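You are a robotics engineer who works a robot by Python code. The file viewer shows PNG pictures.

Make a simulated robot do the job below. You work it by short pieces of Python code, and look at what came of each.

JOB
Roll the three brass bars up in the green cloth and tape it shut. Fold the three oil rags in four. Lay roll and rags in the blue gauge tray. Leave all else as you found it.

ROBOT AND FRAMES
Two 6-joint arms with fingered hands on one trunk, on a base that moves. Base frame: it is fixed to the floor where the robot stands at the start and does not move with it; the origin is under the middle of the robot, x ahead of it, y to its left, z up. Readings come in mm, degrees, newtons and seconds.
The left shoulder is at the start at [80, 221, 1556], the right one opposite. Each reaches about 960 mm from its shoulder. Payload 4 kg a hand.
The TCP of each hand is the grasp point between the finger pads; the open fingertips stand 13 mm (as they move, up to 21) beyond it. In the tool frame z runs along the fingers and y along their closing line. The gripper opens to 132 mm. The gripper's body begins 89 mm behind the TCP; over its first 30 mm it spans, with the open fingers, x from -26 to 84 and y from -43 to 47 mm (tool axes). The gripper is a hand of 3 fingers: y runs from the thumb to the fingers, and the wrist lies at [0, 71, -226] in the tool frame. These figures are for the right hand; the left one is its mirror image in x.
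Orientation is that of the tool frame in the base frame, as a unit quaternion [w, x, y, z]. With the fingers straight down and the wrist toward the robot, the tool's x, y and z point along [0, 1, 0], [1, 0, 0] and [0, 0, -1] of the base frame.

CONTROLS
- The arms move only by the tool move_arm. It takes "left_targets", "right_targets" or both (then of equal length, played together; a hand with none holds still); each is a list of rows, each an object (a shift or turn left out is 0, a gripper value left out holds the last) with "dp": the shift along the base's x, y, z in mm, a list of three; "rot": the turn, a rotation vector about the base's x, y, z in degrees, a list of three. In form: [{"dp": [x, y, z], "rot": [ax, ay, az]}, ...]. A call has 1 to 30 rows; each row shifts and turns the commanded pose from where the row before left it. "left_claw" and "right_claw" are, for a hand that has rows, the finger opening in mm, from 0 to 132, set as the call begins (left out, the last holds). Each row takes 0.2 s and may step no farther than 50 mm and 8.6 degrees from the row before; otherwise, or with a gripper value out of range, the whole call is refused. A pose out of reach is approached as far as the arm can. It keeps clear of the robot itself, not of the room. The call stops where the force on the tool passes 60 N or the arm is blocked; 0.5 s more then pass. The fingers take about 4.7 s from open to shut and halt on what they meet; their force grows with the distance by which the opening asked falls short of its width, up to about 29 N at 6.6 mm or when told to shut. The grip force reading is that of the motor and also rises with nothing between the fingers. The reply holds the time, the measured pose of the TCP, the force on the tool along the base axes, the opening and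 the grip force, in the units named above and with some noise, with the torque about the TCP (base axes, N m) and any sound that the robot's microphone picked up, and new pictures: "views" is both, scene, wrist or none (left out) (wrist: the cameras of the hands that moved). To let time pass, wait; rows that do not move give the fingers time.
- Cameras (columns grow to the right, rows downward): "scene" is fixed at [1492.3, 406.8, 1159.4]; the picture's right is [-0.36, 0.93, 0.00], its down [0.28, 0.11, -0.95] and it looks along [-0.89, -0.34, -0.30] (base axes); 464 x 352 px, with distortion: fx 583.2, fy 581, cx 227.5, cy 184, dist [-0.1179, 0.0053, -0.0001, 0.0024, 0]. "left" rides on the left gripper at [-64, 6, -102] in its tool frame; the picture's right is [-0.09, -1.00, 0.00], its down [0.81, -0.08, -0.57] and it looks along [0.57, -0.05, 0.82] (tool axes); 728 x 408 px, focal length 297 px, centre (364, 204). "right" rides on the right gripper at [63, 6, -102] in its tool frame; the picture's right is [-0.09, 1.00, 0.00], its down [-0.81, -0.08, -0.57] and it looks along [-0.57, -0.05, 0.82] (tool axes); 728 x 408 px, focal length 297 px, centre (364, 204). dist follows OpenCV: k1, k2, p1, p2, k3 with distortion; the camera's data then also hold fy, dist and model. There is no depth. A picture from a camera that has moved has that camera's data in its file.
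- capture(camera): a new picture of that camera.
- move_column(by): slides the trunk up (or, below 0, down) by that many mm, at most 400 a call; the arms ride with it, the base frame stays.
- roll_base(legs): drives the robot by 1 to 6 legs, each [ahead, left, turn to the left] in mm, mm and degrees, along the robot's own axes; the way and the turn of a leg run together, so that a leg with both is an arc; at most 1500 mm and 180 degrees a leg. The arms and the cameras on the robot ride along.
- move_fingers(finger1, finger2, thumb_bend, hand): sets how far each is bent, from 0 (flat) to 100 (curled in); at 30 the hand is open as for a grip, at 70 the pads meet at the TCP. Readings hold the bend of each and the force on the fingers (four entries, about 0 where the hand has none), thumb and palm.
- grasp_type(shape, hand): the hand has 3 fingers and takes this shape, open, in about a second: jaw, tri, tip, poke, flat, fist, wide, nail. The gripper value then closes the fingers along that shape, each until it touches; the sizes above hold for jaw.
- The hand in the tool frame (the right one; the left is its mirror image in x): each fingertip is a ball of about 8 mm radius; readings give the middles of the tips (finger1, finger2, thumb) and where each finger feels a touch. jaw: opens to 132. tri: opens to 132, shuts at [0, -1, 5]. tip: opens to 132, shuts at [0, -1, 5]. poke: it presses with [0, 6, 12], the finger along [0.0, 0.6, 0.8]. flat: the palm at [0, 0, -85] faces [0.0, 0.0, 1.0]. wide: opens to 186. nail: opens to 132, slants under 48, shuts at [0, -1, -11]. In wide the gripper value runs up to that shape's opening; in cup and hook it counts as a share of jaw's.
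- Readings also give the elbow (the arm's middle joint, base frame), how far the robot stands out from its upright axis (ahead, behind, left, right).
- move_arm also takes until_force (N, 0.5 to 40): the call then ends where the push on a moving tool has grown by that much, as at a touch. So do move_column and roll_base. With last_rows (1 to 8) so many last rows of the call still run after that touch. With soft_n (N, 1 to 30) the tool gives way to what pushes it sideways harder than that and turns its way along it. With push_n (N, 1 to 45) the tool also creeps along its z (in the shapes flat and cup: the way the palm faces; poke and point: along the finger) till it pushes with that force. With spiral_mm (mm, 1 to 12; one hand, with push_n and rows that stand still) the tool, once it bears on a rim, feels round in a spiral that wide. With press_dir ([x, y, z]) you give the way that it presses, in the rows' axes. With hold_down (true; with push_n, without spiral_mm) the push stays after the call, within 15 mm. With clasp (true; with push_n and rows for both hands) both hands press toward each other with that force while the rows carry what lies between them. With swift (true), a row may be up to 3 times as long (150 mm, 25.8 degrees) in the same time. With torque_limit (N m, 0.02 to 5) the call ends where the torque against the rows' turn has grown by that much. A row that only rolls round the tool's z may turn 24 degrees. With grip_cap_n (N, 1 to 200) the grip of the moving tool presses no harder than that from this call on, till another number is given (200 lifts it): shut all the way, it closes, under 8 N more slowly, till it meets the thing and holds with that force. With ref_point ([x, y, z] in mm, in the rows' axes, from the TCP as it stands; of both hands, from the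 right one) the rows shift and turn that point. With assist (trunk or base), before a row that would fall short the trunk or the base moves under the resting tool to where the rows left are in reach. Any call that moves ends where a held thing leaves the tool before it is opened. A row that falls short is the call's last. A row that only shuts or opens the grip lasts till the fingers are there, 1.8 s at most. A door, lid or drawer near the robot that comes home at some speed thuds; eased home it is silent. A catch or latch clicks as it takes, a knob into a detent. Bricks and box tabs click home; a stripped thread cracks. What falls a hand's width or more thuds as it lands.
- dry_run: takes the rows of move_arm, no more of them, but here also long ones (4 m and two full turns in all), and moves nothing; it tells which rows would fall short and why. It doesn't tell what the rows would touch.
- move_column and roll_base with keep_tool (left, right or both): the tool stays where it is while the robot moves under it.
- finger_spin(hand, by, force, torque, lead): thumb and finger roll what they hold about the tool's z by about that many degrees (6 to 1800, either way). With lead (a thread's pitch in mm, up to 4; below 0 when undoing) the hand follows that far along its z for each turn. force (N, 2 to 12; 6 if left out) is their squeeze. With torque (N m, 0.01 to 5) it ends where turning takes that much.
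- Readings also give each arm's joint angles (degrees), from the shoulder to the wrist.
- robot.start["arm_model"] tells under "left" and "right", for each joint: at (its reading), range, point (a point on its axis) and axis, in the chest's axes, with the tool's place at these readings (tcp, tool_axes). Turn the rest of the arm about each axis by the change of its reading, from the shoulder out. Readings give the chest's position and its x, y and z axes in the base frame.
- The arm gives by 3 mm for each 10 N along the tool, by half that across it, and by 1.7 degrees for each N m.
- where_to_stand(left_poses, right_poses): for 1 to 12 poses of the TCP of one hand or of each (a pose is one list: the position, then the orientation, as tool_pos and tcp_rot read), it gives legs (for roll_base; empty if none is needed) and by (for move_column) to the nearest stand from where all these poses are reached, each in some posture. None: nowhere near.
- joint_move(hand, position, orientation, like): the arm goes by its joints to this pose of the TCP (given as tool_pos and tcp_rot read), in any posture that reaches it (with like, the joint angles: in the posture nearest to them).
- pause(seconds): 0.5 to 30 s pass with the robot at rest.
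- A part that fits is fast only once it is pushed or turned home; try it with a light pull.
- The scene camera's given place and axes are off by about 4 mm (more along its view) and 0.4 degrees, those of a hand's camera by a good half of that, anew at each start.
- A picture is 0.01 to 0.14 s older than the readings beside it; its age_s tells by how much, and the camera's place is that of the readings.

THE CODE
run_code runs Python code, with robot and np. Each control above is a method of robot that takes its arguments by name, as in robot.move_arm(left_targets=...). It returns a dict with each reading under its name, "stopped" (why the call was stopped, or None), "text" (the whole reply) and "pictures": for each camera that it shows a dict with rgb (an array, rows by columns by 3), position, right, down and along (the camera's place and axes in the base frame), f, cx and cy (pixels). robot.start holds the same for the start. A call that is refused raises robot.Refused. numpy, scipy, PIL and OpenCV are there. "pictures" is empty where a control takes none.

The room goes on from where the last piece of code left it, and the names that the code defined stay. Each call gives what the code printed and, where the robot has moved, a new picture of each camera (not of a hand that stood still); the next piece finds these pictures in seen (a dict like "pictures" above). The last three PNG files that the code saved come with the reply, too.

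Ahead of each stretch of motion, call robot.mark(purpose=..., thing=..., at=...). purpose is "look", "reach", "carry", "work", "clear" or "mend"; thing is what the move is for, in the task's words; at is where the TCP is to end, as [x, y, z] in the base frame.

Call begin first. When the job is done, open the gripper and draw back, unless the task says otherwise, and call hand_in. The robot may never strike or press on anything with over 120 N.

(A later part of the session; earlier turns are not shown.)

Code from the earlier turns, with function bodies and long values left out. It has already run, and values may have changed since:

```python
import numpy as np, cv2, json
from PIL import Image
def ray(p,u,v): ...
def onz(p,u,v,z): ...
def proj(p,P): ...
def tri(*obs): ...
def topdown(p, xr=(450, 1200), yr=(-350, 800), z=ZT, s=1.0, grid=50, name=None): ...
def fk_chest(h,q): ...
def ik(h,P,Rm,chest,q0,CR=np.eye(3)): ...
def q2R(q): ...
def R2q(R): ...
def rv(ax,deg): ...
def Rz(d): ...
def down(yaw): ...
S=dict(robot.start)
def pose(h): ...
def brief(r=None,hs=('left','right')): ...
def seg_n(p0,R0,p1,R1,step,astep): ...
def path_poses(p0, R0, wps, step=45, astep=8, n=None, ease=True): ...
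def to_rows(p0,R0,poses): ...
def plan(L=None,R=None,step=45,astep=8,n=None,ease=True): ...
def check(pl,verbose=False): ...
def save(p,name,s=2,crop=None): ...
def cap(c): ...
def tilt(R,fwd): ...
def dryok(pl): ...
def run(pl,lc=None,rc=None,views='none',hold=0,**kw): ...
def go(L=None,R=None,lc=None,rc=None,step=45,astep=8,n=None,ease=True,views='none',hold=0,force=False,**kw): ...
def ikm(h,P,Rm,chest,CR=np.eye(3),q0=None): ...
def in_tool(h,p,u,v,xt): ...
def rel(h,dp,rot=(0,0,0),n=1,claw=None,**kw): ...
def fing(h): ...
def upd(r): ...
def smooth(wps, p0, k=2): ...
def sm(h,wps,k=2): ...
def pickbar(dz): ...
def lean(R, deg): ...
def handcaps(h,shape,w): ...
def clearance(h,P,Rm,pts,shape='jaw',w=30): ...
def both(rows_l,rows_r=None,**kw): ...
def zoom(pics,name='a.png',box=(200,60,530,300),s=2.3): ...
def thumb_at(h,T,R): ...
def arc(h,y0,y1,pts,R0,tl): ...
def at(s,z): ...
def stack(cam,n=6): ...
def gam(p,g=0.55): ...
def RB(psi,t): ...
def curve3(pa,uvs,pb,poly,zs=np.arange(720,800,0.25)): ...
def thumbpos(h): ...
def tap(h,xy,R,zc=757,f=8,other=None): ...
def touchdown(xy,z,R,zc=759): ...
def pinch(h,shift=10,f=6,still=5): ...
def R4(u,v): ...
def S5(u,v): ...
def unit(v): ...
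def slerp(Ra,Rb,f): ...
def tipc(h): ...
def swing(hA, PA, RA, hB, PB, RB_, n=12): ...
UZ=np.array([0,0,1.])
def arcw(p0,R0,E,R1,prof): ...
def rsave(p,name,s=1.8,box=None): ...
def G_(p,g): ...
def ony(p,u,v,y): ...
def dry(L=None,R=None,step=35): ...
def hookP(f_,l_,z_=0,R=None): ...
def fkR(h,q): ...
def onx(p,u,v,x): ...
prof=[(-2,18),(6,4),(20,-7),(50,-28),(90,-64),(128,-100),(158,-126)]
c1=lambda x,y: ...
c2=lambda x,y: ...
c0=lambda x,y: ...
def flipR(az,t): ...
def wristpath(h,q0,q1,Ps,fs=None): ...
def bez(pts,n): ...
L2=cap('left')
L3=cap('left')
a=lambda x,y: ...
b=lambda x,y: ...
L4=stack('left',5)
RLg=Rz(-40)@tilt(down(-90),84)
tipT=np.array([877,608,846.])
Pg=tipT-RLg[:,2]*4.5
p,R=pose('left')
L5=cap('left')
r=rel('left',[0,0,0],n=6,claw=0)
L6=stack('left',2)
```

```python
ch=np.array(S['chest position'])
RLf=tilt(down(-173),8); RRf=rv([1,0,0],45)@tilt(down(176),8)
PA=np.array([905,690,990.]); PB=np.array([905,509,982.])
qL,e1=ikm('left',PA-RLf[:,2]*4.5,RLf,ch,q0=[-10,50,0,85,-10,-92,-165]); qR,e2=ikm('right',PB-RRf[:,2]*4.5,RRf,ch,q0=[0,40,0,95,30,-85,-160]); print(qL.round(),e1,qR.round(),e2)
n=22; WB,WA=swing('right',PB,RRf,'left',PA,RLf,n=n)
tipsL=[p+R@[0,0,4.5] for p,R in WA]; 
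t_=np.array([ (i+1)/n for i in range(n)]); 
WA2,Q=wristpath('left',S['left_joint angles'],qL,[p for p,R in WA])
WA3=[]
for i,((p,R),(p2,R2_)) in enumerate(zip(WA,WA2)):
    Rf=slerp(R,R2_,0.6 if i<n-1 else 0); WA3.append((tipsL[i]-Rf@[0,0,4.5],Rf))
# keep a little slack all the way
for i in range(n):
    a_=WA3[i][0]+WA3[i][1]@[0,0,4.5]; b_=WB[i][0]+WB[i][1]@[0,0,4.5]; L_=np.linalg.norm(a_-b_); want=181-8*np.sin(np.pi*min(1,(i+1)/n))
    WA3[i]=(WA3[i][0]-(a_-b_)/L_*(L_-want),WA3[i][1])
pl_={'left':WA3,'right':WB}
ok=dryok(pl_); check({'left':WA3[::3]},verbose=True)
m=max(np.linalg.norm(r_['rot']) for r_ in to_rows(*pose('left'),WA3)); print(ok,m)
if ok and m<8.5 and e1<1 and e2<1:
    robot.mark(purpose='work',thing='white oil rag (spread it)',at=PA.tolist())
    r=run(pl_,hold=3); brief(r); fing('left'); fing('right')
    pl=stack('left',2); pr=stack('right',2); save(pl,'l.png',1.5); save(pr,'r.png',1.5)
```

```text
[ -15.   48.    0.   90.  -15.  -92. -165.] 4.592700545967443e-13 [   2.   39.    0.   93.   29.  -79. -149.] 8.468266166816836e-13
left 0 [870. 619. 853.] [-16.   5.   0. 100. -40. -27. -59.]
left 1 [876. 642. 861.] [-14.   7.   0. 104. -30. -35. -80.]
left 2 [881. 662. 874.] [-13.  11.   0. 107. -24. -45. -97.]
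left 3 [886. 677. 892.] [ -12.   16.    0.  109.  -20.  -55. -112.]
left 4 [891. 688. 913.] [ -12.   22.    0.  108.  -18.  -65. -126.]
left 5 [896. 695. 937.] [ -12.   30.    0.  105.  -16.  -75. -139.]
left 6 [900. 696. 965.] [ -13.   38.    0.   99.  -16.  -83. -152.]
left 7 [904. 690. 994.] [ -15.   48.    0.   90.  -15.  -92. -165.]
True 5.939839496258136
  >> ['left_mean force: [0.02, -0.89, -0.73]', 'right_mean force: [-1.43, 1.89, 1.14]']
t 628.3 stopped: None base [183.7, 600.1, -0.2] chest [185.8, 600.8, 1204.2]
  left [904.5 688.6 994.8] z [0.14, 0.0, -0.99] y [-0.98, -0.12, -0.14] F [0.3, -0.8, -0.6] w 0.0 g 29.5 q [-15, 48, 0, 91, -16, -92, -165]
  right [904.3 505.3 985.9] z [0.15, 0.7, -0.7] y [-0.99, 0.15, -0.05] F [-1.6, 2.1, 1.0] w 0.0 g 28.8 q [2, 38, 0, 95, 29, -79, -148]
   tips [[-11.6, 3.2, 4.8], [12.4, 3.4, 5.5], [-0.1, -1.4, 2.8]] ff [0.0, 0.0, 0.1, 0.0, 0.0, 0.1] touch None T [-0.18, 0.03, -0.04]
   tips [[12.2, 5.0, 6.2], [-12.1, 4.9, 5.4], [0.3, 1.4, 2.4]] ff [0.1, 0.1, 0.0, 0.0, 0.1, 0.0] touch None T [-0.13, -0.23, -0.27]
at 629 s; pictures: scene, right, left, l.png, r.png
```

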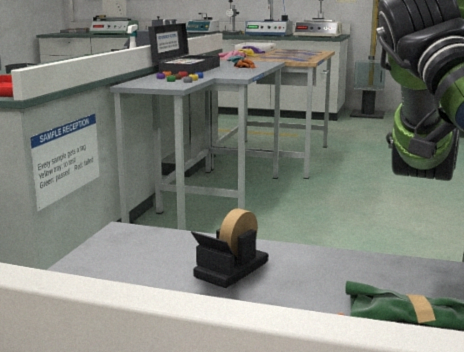

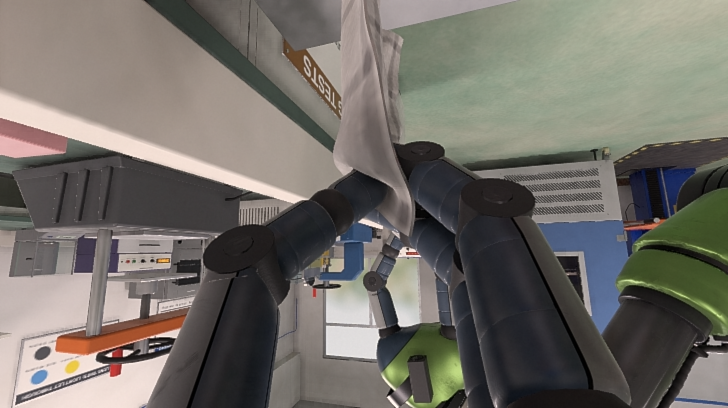

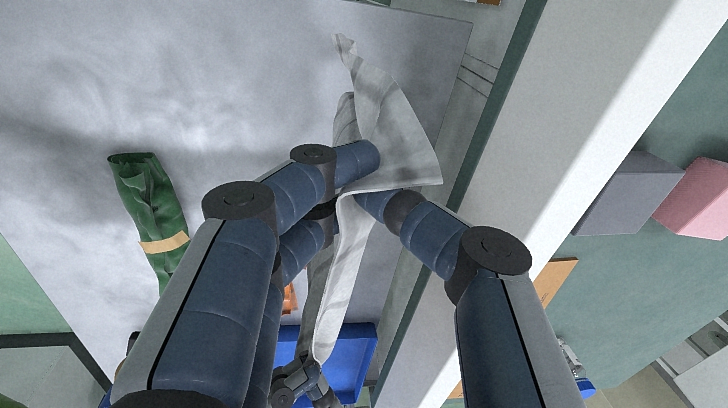

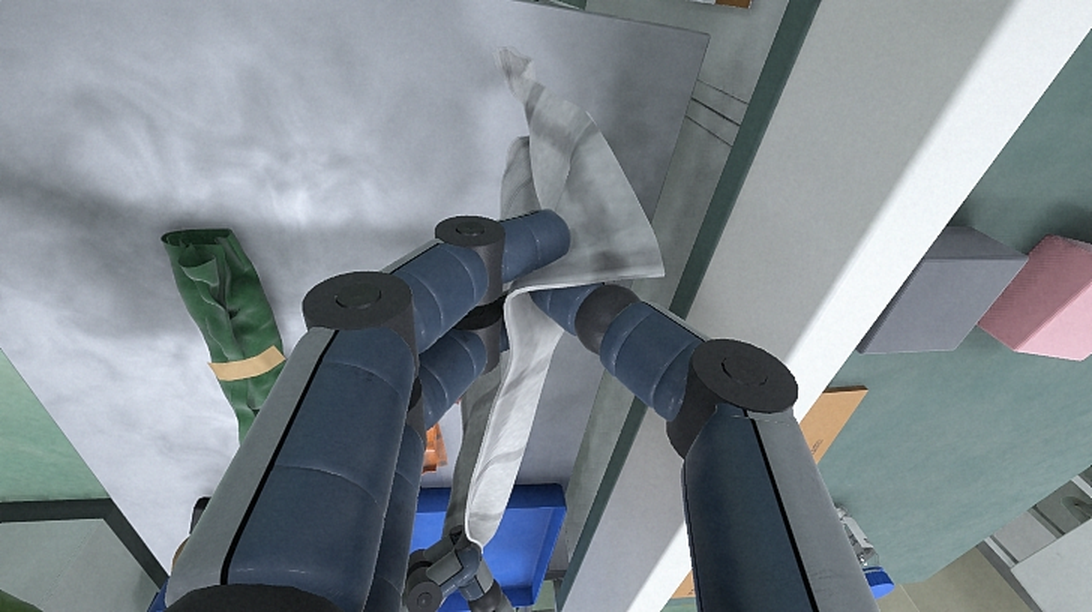

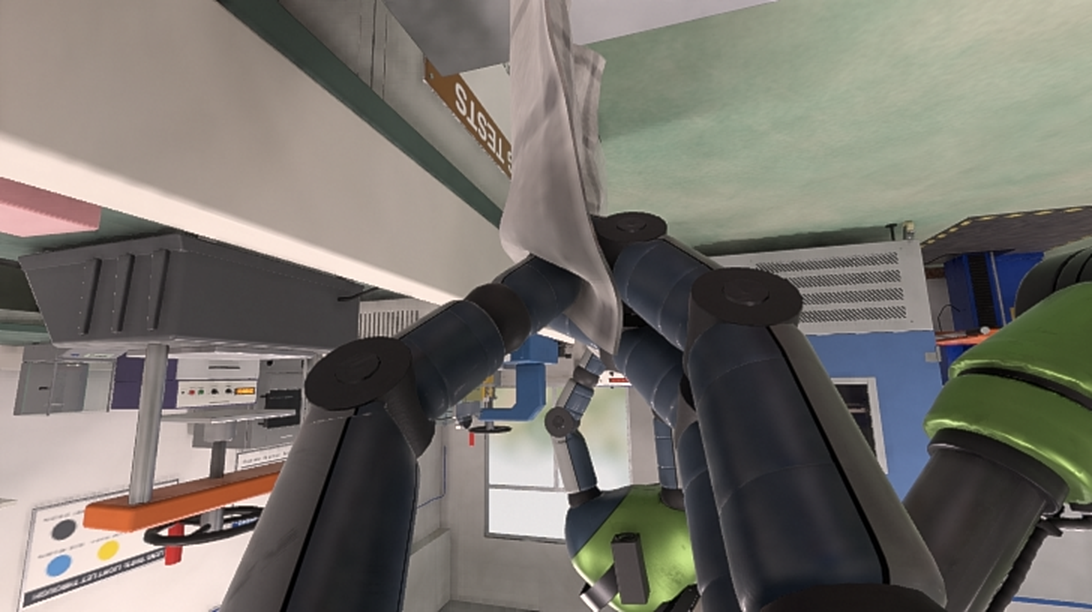

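```python
pl=cap('left'); zoom([G_(pl,.85)],'l.png',(290,20,450,200),6)
o,d=ray(pl,340,35)
for z in (740,750,760,770,780): P=onz(pl,340,35,z); print(z,P.round(),round(np.linalg.norm(P-tipc('left'))))
print(onz(pl,472,23,720),onz(pl,345,0,720))
print(S['left_ft_force'],S['right_ft_force'])
```

```text
740 [910. 712. 740.] 251
750 [909. 713. 750.] 242
760 [908. 714. 760.] 232
770 [907. 715. 770.] 222
780 [906. 716. 780.] 212
[1056.5  751.9  720. ] [911.2 742.1 720. ]
[0.3, -0.8, -0.6] [-1.6, 2.1, 1.0]
at 629 s; pictures: l.png
```

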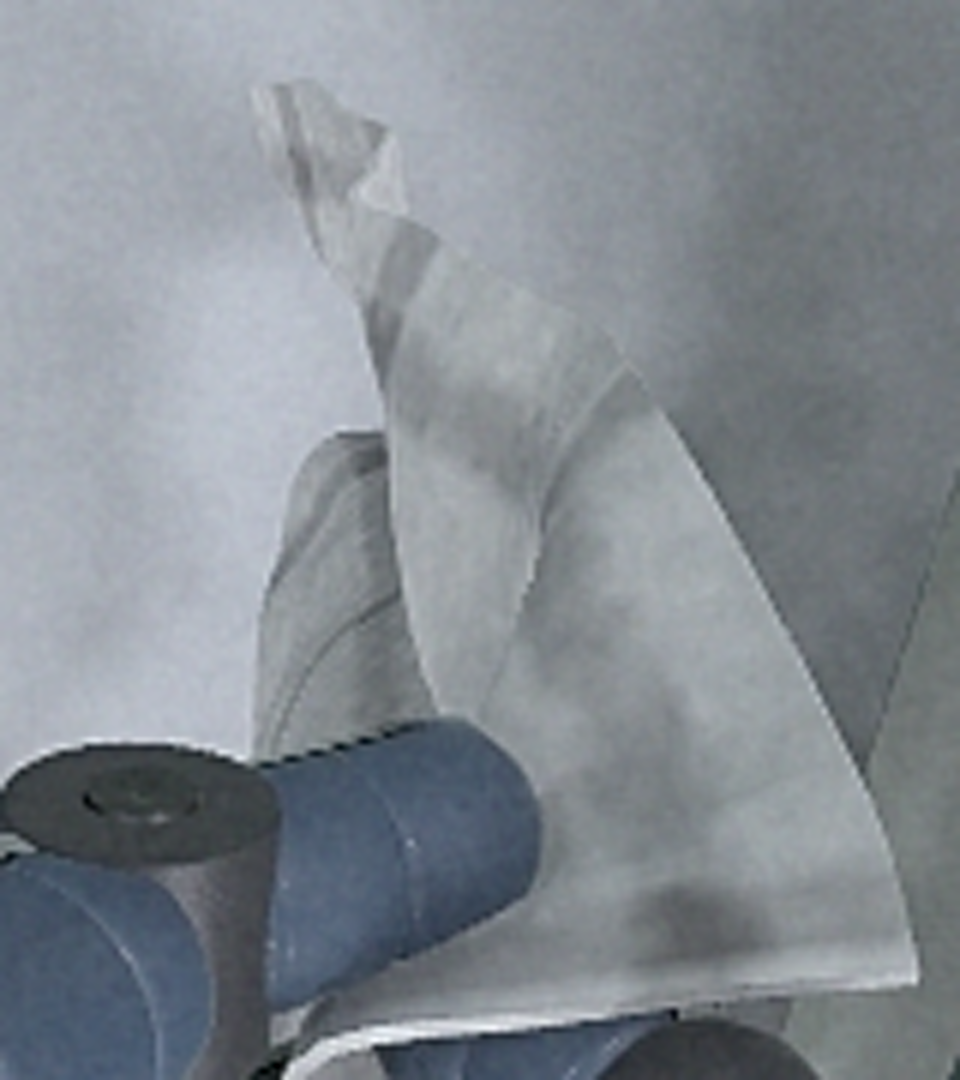

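```python
robot.mark(purpose='work',thing='white oil rag (lay the lower half)',at=[757,686,832])
RLf=tilt(down(-175),8)
TL=np.array([915,686,958.]); TR=np.array([915,505,949.])
WL=[(TL+np.array([-a_,0,b_]),RLf) for a_,b_ in prof]; WR=[(TR+np.array([-a_,0,b_]),RRf) for a_,b_ in prof]
r=go(L=WL,R=WR,step=17,hold=2); brief(r); fing('left'); fing('right')
pl=stack('left',3); pr=stack('right',3)
save(pl,'l.png',1.5); save(pr,'r.png',1.5)
topdown(pl,(720,980),(440,760),z=723,s=3,grid=20,name='t.png')
```

```text
>> ['left_mean force: [0.1, -0.01, -0.53]', 'right_mean force: [-2.04, 1.12, 1.11]']
t 633.3 stopped: None base [183.7, 600.1, -0.2] chest [184.4, 600.7, 1204.2]
  left [757.4 686.7 831.2] z [0.14, 0.0, -0.99] y [-0.99, -0.09, -0.14] F [0.0, -0.1, -0.6] w 0.0 g 28.8 q [-20, 15, 0, 116, -18, -86, -161]
  right [756.5 504.9 822.2] z [0.14, 0.7, -0.7] y [-0.99, 0.15, -0.05] F [-1.9, 1.2, 1.1] w 0.0 g 29.1 q [3, 6, 0, 114, 31, -69, -155]
   tips [[-11.6, 3.2, 4.8], [12.4, 3.4, 5.5], [-0.1, -1.4, 2.8]] ff [0.1, 0.0, 0.1, 0.0, 0.1, 0.0] touch None T [-0.16, -0.02, 0.0]
   tips [[12.2, 5.0, 6.2], [-12.1, 4.9, 5.4], [0.3, 1.4, 2.4]] ff [0.0, 0.0, 0.0, 0.0, 0.0, 0.1] touch None T [-0.09, -0.28, -0.33]
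at 633 s; pictures: scene, right, left, l.png, r.png, t.png
```

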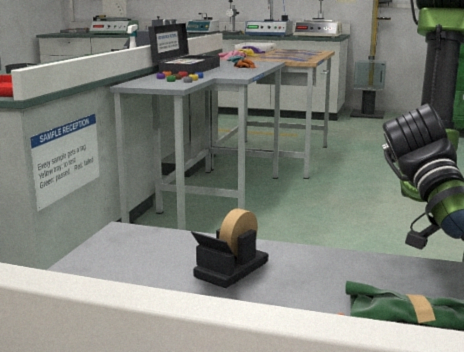

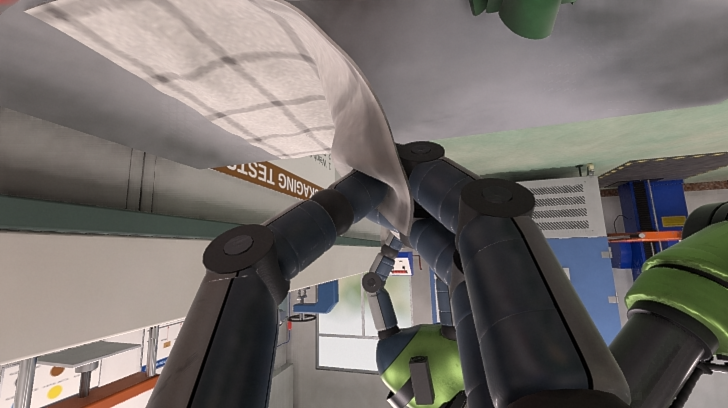

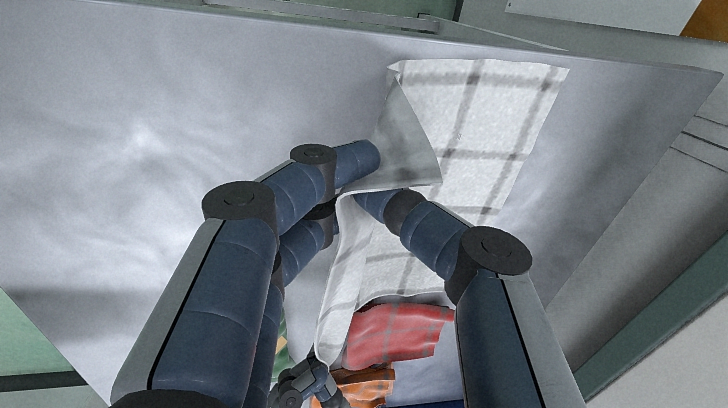

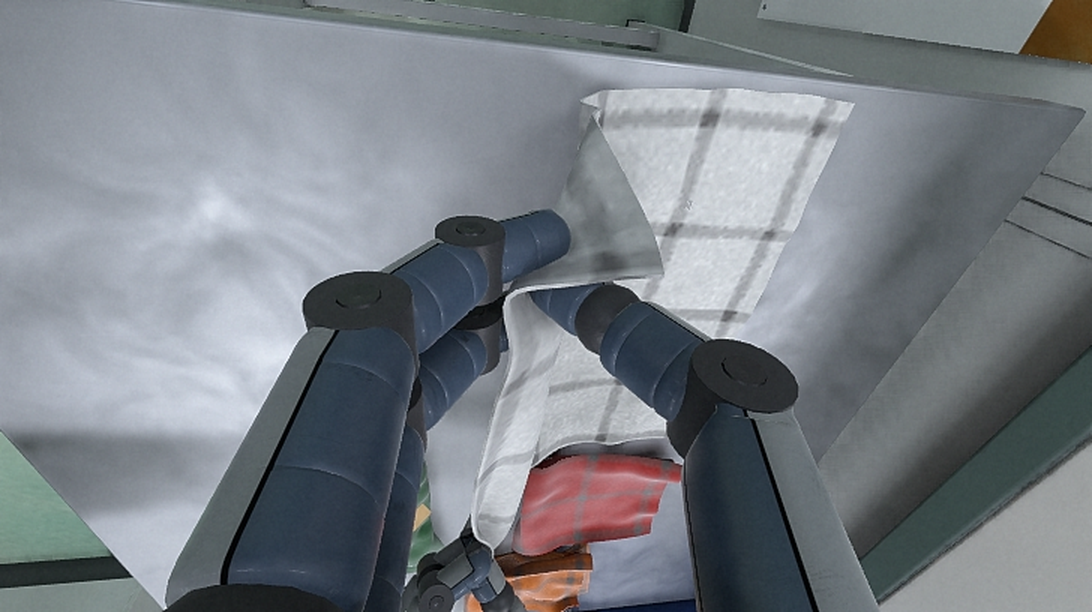

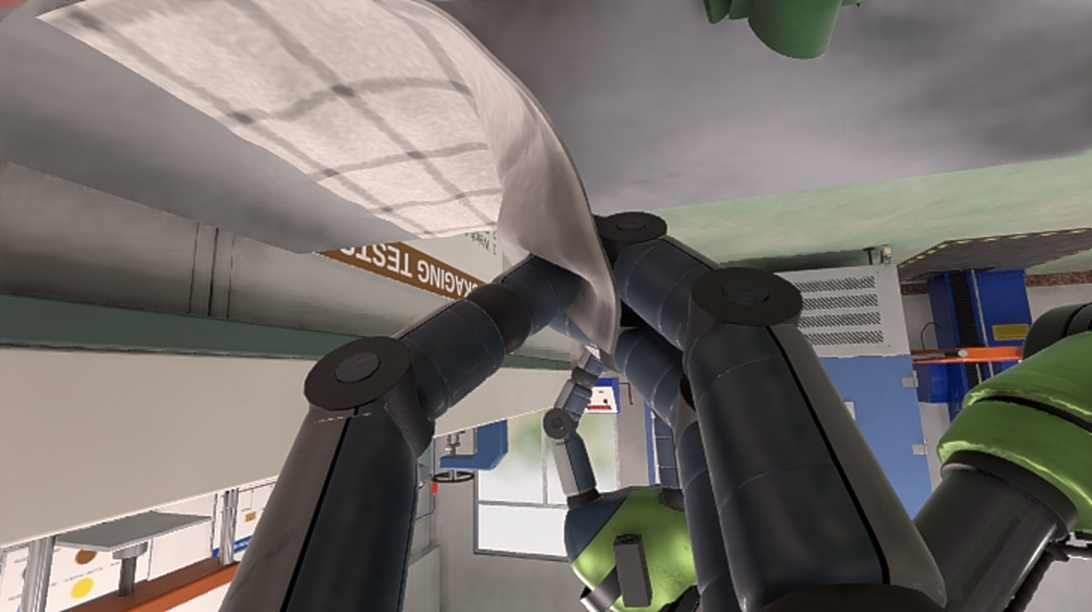

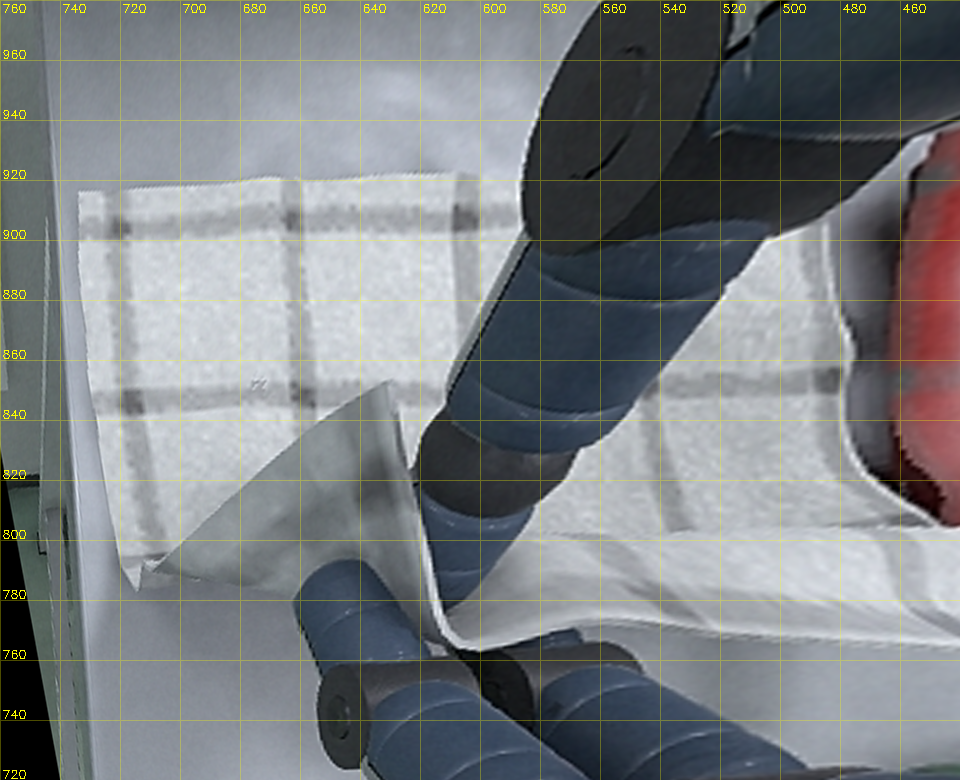

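```python
print(onz(pr,27,10,723).round(),onz(pr,161,79,723).round())
robot.mark(purpose='work',thing='white oil rag (first fold)',at=[873,694,745])
RLe=tilt(down(-176),6); RRe=rv([1,0,0],35)@tilt(down(179),6)
WL=[(np.array([805,690,800.]),slerp(RLf,RLe,.4)),(np.array([873,694,745.]),RLe)]
WR=[(np.array([805,509,795.]),slerp(RRf,RRe,.5)),(np.array([874,514,748.]),RRe)]
r=go(L=WL,R=WR,step=15,hold=2); brief(r)
pl=stack('left',3); pr=stack('right',3)
save(pl,'l.png',1.5); save(pr,'r.png',1.5)
```

```text
[927. 485. 723.] [914. 551. 723.]
  >> ['left_mean force: [0.06, 0.09, -0.23]', 'right_mean force: [-1.14, 0.75, 0.79]']
t 636.1 stopped: None base [183.7, 600.1, -0.2] chest [185.1, 600.8, 1204.2]
  left [872.2 694.1 745.5] z [0.11, -0.0, -0.99] y [-0.99, -0.07, -0.11] F [-0.2, -0.1, 0.1] w 0.0 g 29.0 q [-14, 26, 0, 84, -14, -66, -161]
  right [873.7 513.7 748.3] z [0.1, 0.57, -0.81] y [-0.99, 0.07, -0.08] F [-1.3, 0.6, 0.8] w 0.0 g 29.1 q [-1, 22, 0, 84, 27, -57, -167]
at 636 s; pictures: scene, right, left, l.png, r.png
```

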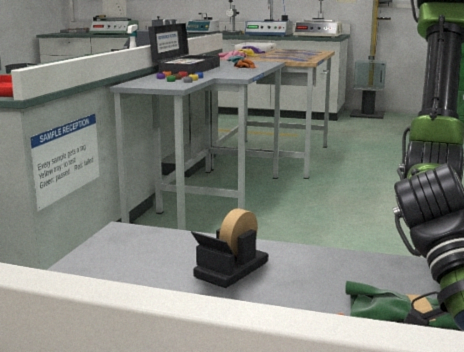

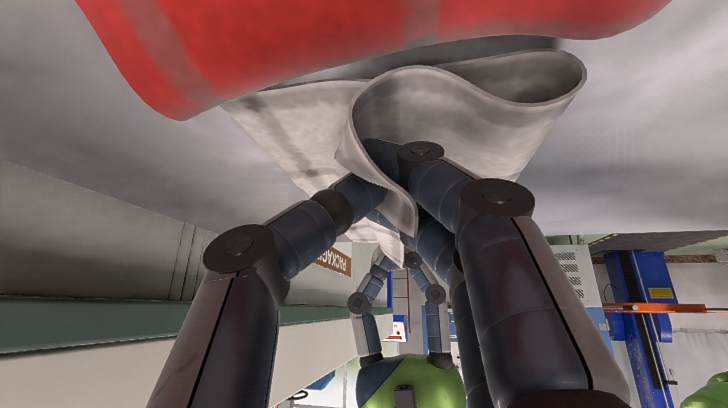

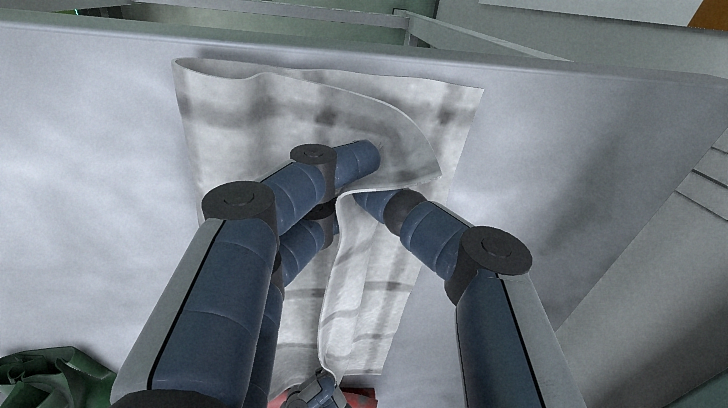

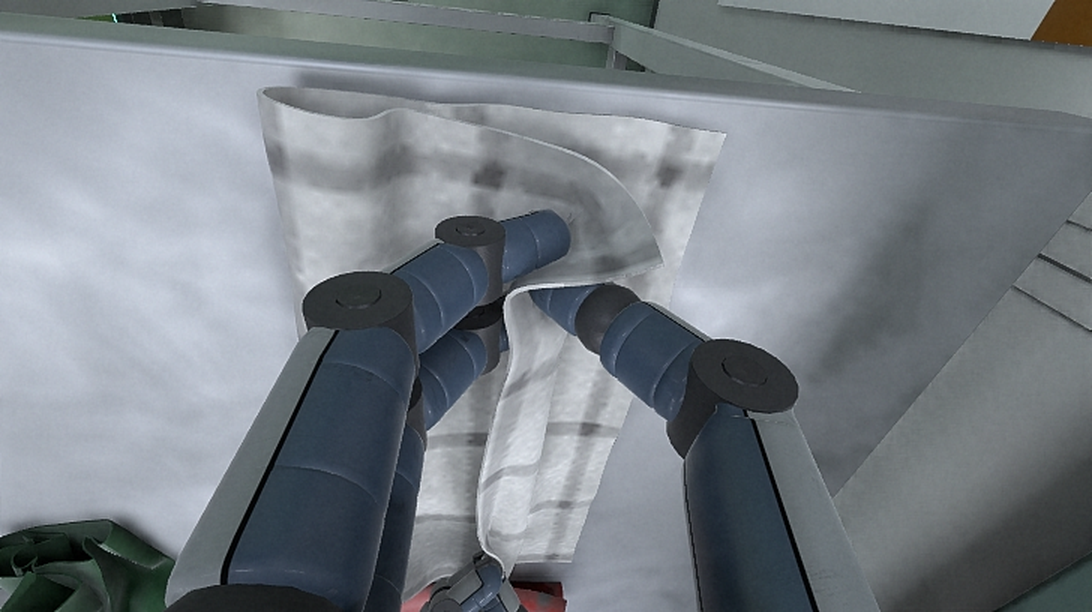

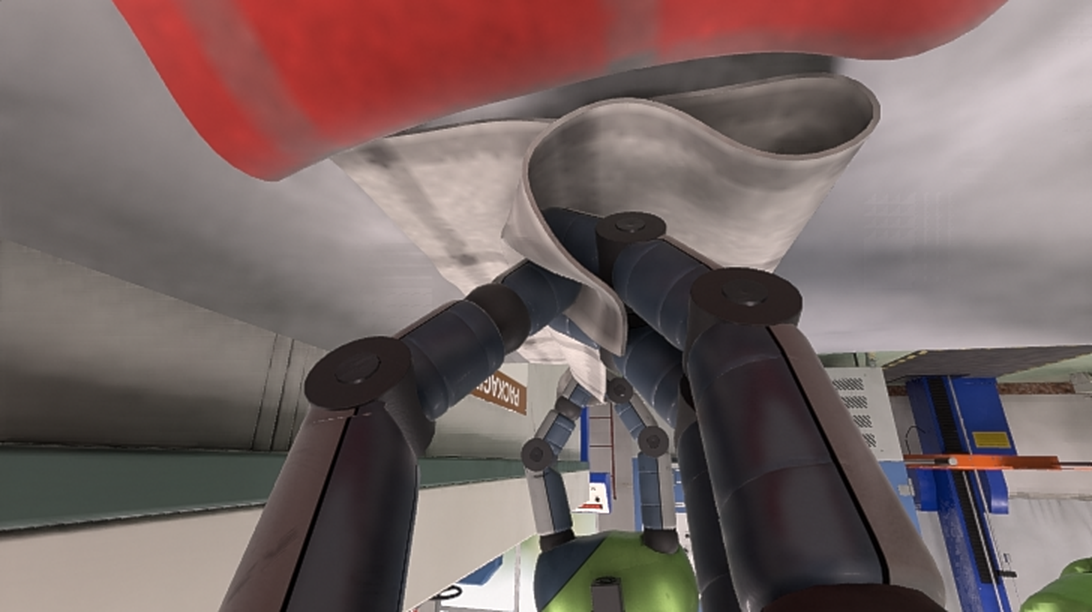

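```python
print('upper 2nd dot L',onz(pl,325,118,729).round(),'lower corner',onz(pl,483,88,722).round(),'fold',onz(pl,172,62,728).round())
print('upper dot R',onz(pr,392,104,727).round(),'fold R',onz(pr,586,72,730).round())
robot.mark(purpose='clear',thing='white oil rag',at=[895,690,845])
r=both([[0.4,0,0]]*6,left_claw=36,right_claw=36); fing('left'); fing('right')
pL,_=pose('left'); pR,_=pose('right')
WL=[(pL+[14,0,8],RLe),(pL+[26,0,35],RLe),(pL+[20,-5,100],tilt(down(-176),6))]
WR=[(pR+[18,0,6],RRe),(pR+[34,-2,30],RRe),(pR+[22,-25,100],Rz(-5)@rv([1,0,0],15)@tilt(down(180),6))]
r=go(L=WL,R=WR,step=16,hold=2); brief(r)
pl=stack('left',4); pr=stack('right',4)
save(pl,'l.png',1.5); save(pr,'r.png',1.5)
a_=topdown(pl,(760,960),(440,760),z=725,s=3,grid=20); b_=topdown(pr,(760,960),(440,760),z=725,s=3,grid=20)
Image.fromarray(np.vstack([a_,b_])).save('t.png')
```

```text
upper 2nd dot L [855. 715. 729.] lower corner [919. 733. 722.] fold [802. 727. 728.]
upper dot R [861. 491. 727.] fold R [805. 480. 730.]
   tips [[-12.0, 26.9, 5.0], [11.2, 26.6, 5.4], [0.6, -28.9, 3.8]] ff [0.0, 0.0, 0.0, 0.0, 0.0, 0.0] touch None T [-0.13, 0.03, -0.03]
   tips [[12.1, 26.1, 5.3], [-11.3, 26.3, 4.6], [0.3, -28.6, 4.1]] ff [0.0, 0.1, 0.0, 0.1, 0.0, 0.0] touch None T [-0.05, -0.23, -0.23]
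  >> ['left_mean force: [0.11, 0.94, -0.47]', 'right_mean force: [-0.67, -0.52, -0.01]']
t 640.5 stopped: None base [183.7, 600.1, -0.2] chest [185.6, 600.9, 1204.2]
  left [895.4 689.  845.2] z [0.11, -0.0, -0.99] y [-0.99, -0.07, -0.11] F [0.0, 0.9, -0.7] w 37.6 g 0.1 q [-14, 34, 0, 88, -13, -77, -164]
  right [898.5 488.7 849.4] z [0.13, 0.25, -0.96] y [-0.99, 0.11, -0.1] F [-0.6, -0.4, 0.1] w 38.5 g 0.0 q [-6, 32, 0, 91, 2, -75, -162]
at 641 s; pictures: scene, right, left, l.png, r.png, t.png
```

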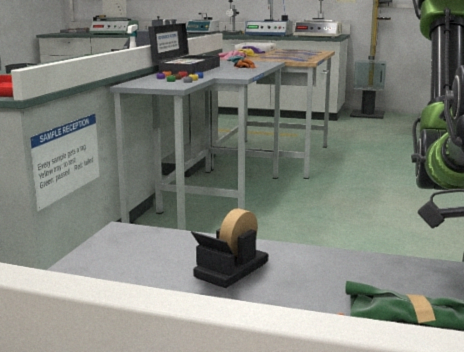

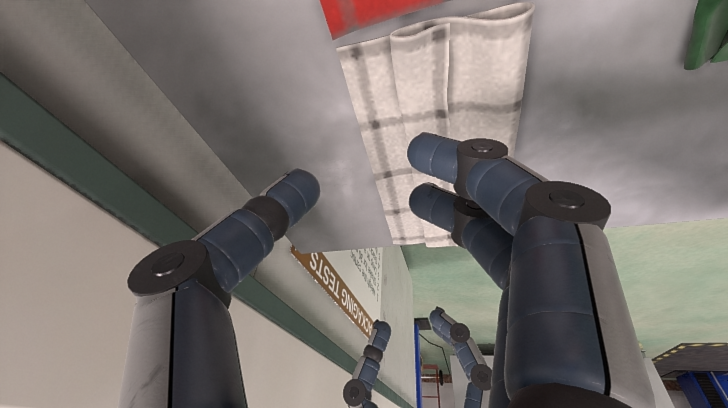

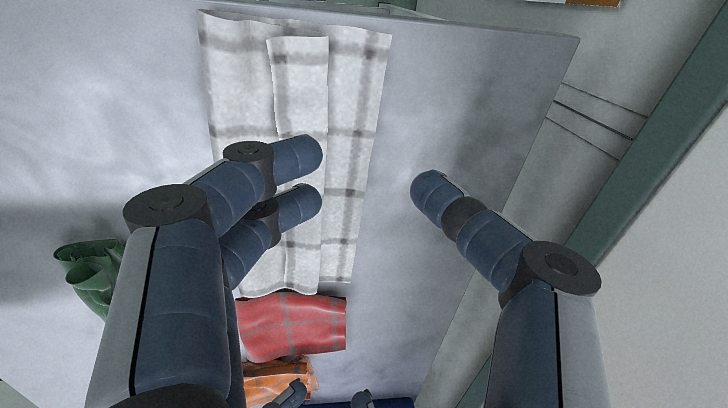

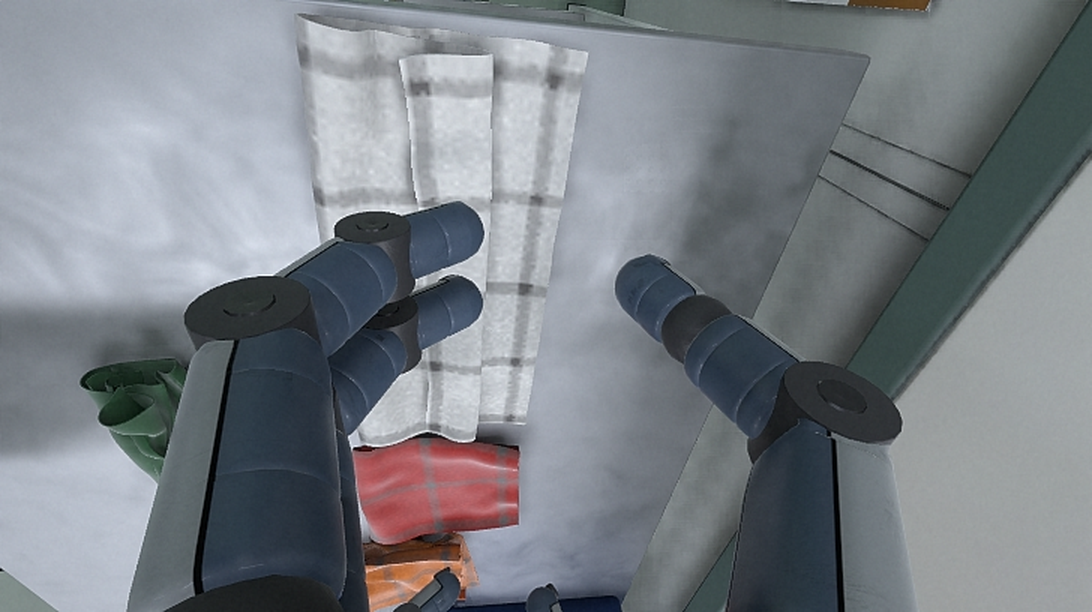

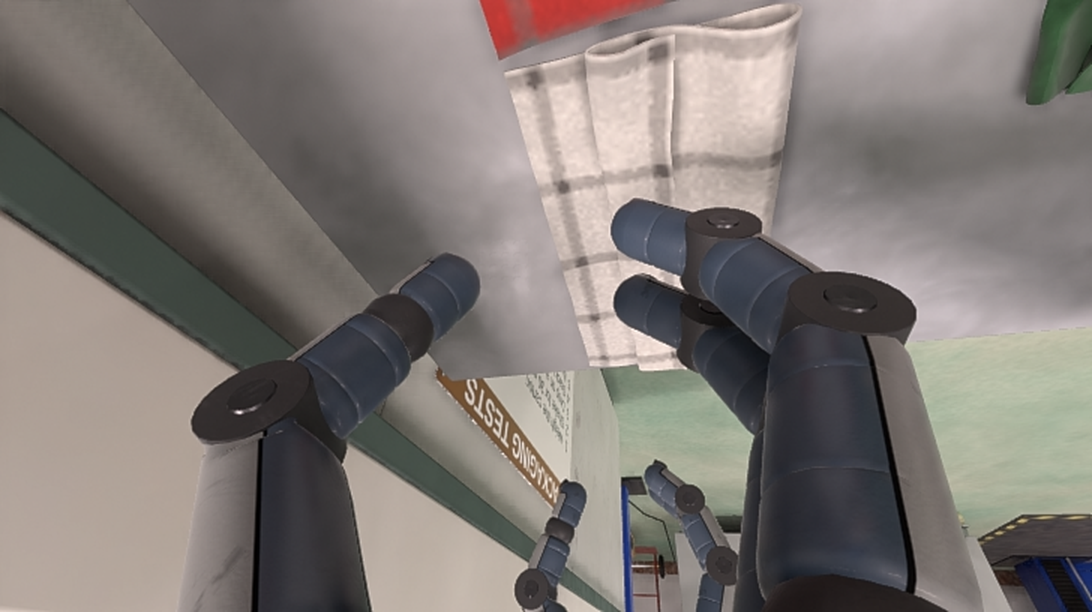

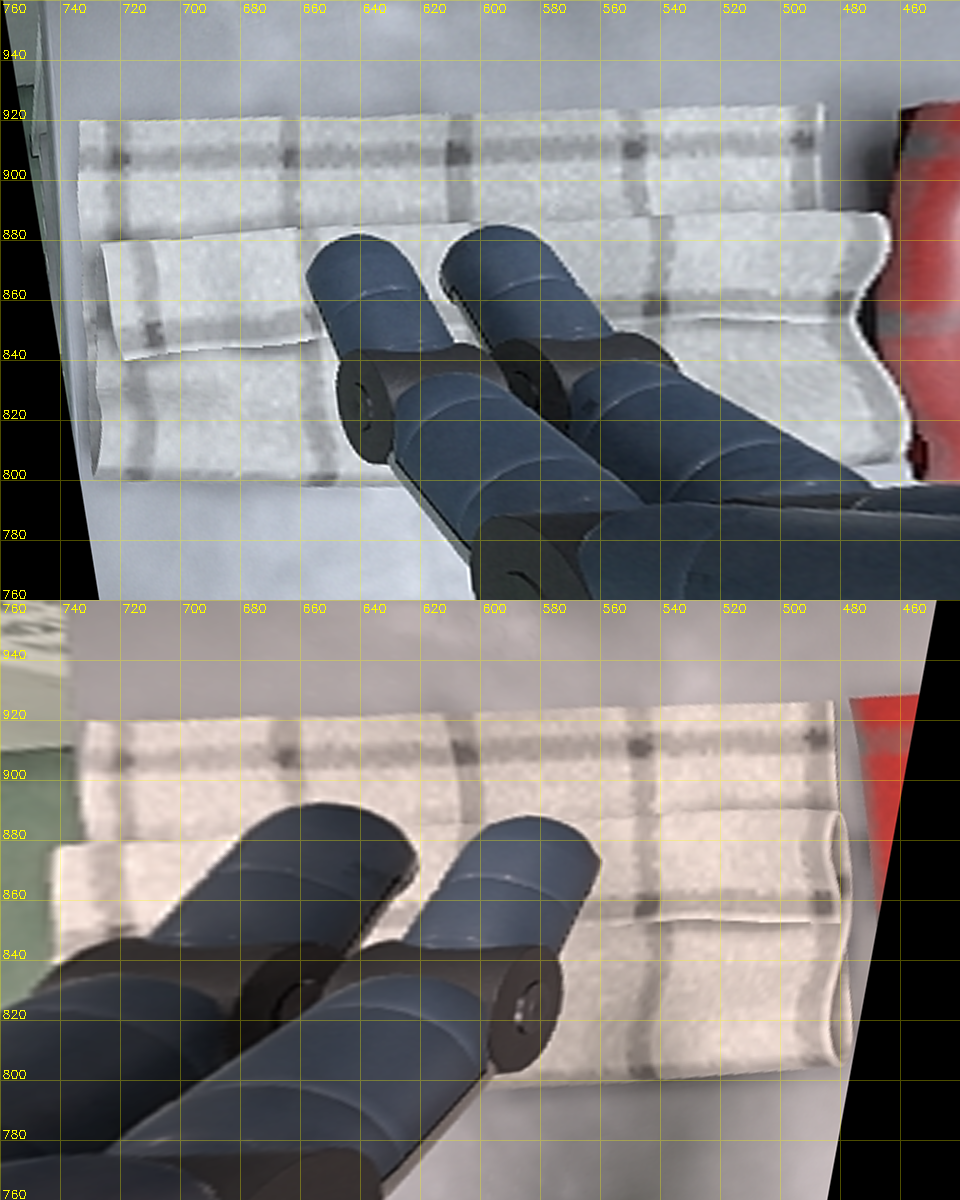

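```python
robot.mark(purpose='mend',thing='white oil rag (edge fell back)',at=[888,672,741])
DL=tilt(down(-177),3); DR=rv([1,0,0],6)@tilt(down(178),3)
WL=[(np.array([845,676,790.]),DL),(np.array([836,672,750.]),DL),(np.array([842,672,741.5]),DL),(np.array([865,672,741.]),DL),(np.array([888,672,741.]),DL)]
WR=[(np.array([856,525,790.]),DR),(np.array([844,535,751.]),DR),(np.array([850,535,742.5]),DR),(np.array([873,535,742.]),DR),(np.array([896,535,742.]),DR)]
r=go(L=WL,R=WR,lc=8,rc=8,step=14,hold=2); brief(r)
pl=stack('left',3); pr=stack('right',3)
save(pl,'l.png',1.5); save(pr,'r.png',1.5)
```

```text
>> ['left_mean force: [0.12, 0.56, -0.38]', 'right_mean force: [-0.46, -0.02, 0.46]']
t 643.9 stopped: None base [183.7, 600.1, -0.2] chest [185.4, 601.1, 1204.2]
  left [887.5 672.  741.1] z [0.05, -0.0, -1.0] y [-1.0, -0.06, -0.05] F [-0.1, 0.7, -0.3] w 7.9 g 0.0 q [-16, 31, 0, 76, -14, -66, -160]
  right [895.7 534.8 740.9] z [0.05, 0.1, -0.99] y [-1.0, 0.04, -0.04] F [-0.8, -0.3, 0.5] w 6.7 g 0.0 q [-14, 31, 0, 75, -7, -64, -161]
at 644 s; pictures: scene, right, left, l.png, r.png
```

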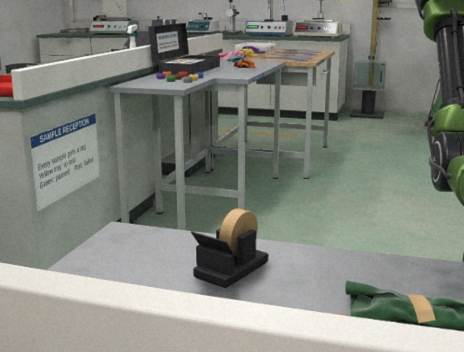

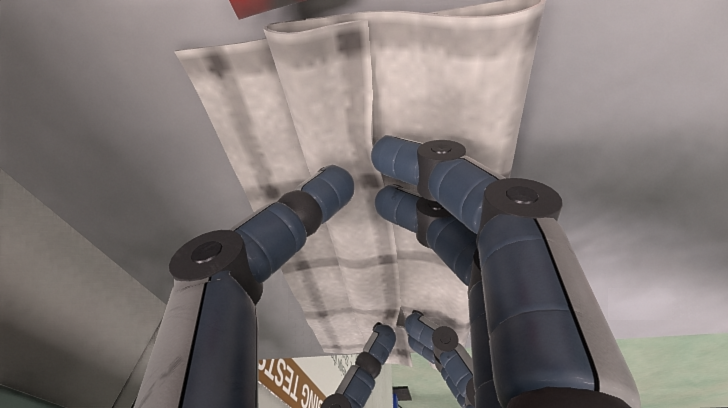

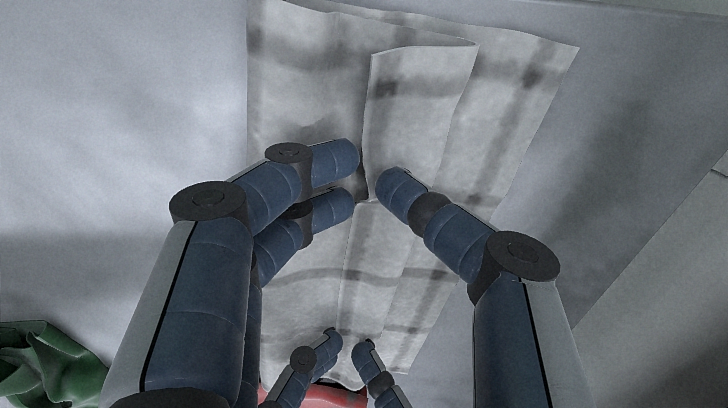

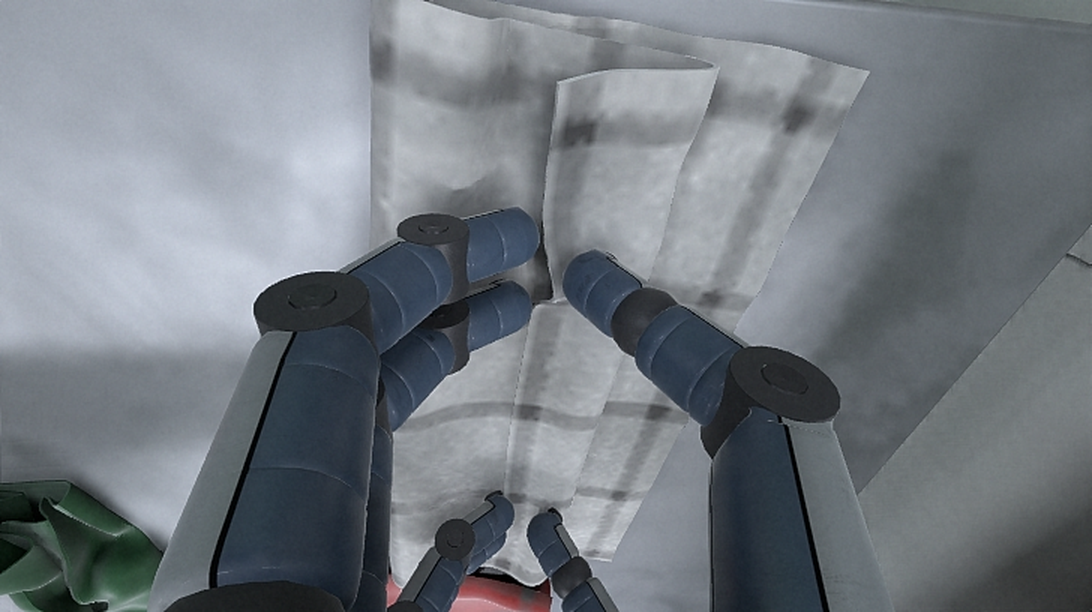

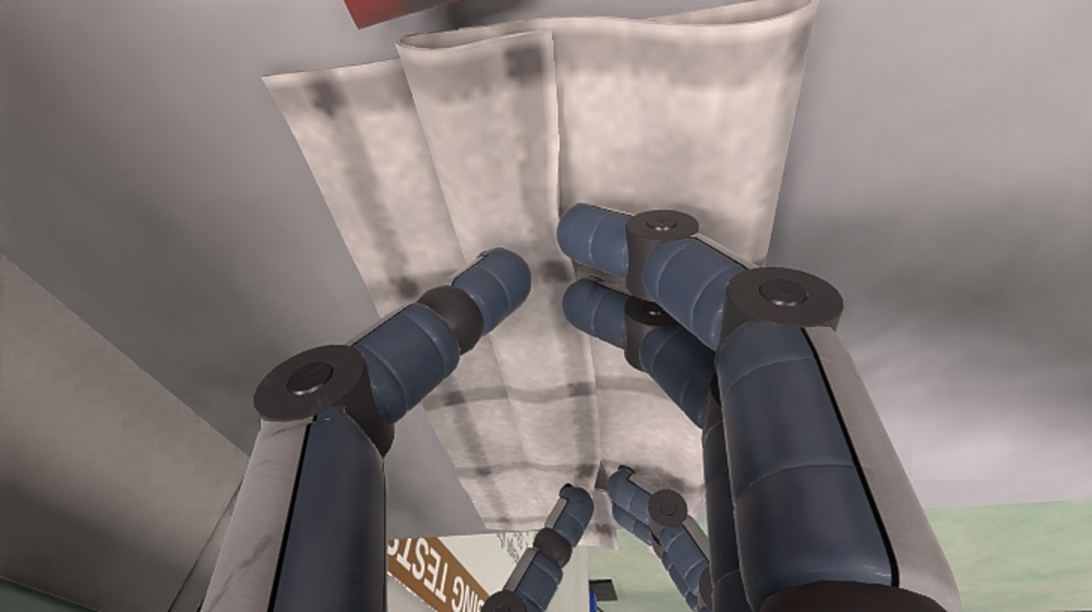

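```python
pl=stack('left',10); pr=stack('right',10)
zoom([G_(pl,1.0)],'l.png',(290,30,500,400),3.2); zoom([pr],'r.png',(250,10,460,380),3.2)
def nz(p,u,v,z): return onz(p,u,v,z).round().tolist()
print('L corner',nz(pl,372,54,735),'fold',nz(pl,478,45,730),'far',nz(pl,578,47,722),'first fold',nz(pl,247,60,728))
print('R corner',nz(pr,368,21,735),'fold',nz(pr,265,29,730),'far',nz(pr,175,51,722),'first fold',nz(pr,542,8,728))
print('edge by left fingers',tri((pl,367,199),(pr,401,307)))
print('L flap corner',tri((pl,372,54),(pr,410,364)))
```

```text
L corner [884.0, 719.0, 735.0] fold [919.0, 727.0, 730.0] far [960.0, 731.0, 722.0] first fold [842.0, 710.0, 728.0]
R corner [887.0, 478.0, 735.0] fold [920.0, 477.0, 730.0] far [958.0, 481.0, 722.0] first fold [835.0, 483.0, 728.0]
edge by left fingers (array([889.3, 656.5, 726. ]), [3.1, 3.1])
L flap corner (array([883.1, 720.1, 739.8]), [0.1, 0.1])
at 644 s; pictures: l.png, r.png
```

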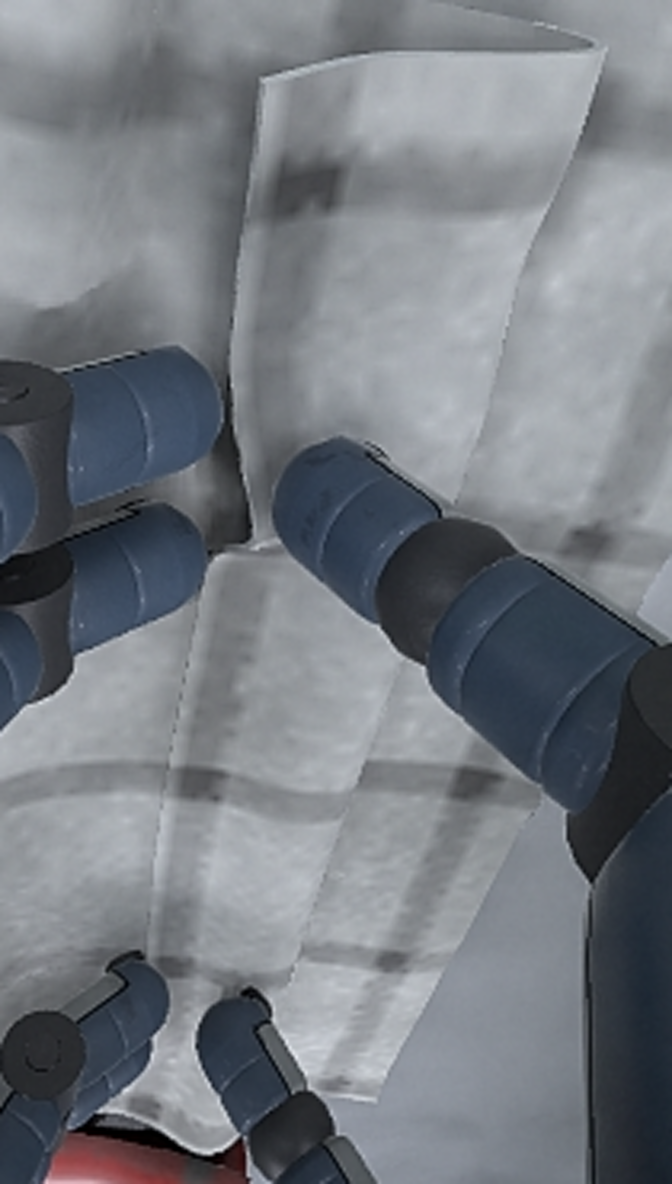

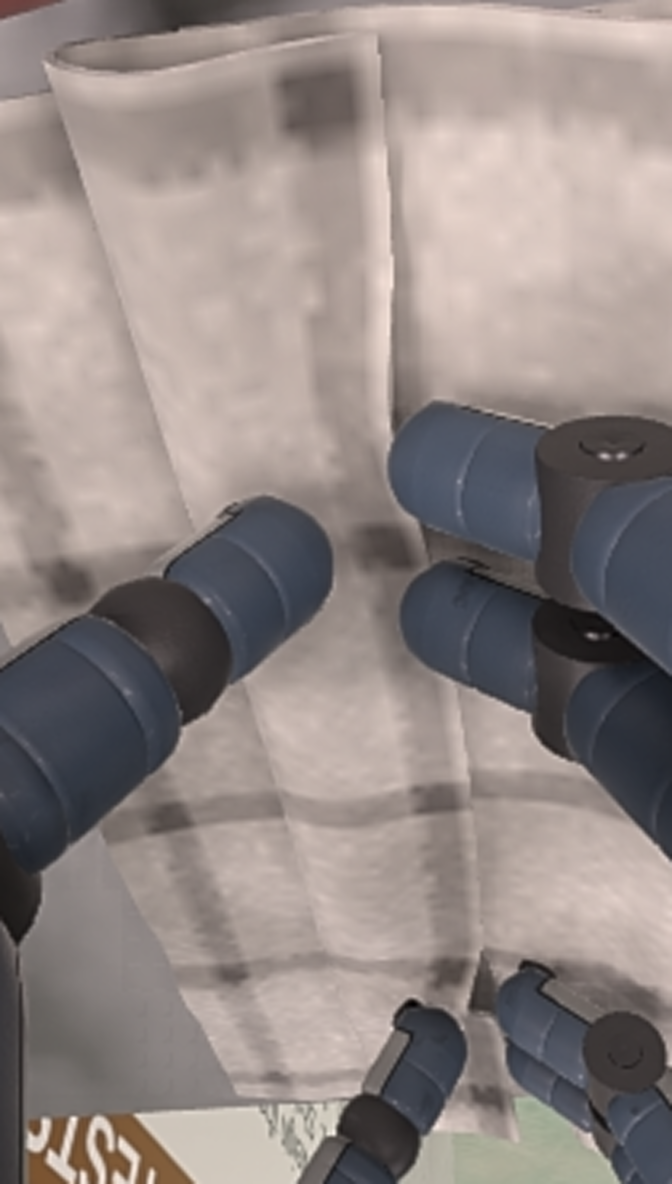

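```python
robot.mark(purpose='mend',thing='white oil rag (pinch the fallen edge)',at=[889,672,741])
r=both([[0.7,0,0]]*3+[[0,0,0]]*2,left_claw=0,right_claw=0); brief(r); fing('left'); fing('right')
pl=stack('left',3); pr=stack('right',3)
zoom([G_(pl,1.0)],'l.png',(290,30,500,400),3.2); zoom([pr],'r.png',(250,10,460,380),3.2)
```

```text
>> ['left_mean force: [-0.13, 0.65, -0.16]', 'right_mean force: [-0.65, -0.38, 0.47]']
t 650.0 stopped: None base [183.7, 600.1, -0.2] chest [185.6, 601.1, 1204.2]
  left [889.4 671.9 741. ] z [0.05, -0.0, -1.0] y [-1.0, -0.06, -0.05] F [-0.2, 0.6, -0.4] w 0.0 g 28.4 q [-16, 31, 0, 76, -14, -66, -160]
  right [897.9 535.3 740.8] z [0.05, 0.1, -0.99] y [-1.0, 0.04, -0.04] F [-0.5, -0.4, 0.4] w 0.0 g 29.0 q [-14, 32, 0, 75, -7, -64, -161]
   tips [[-11.2, -4.4, 0.5], [12.2, -6.2, 2.0], [-0.2, 6.8, -1.3]] ff [0.0, 0.0, 0.1, 0.0, 0.0, 0.0] touch None T [-0.11, -0.02, -0.02]
   tips [[11.9, -5.1, 1.0], [-11.5, -3.6, 2.7], [0.5, 3.3, 0.0]] ff [0.1, 0.0, 0.1, 0.0, 0.0, 0.0] touch None T [0.02, -0.08, -0.04]
at 651 s; pictures: scene, right, left, l.png, r.png
```

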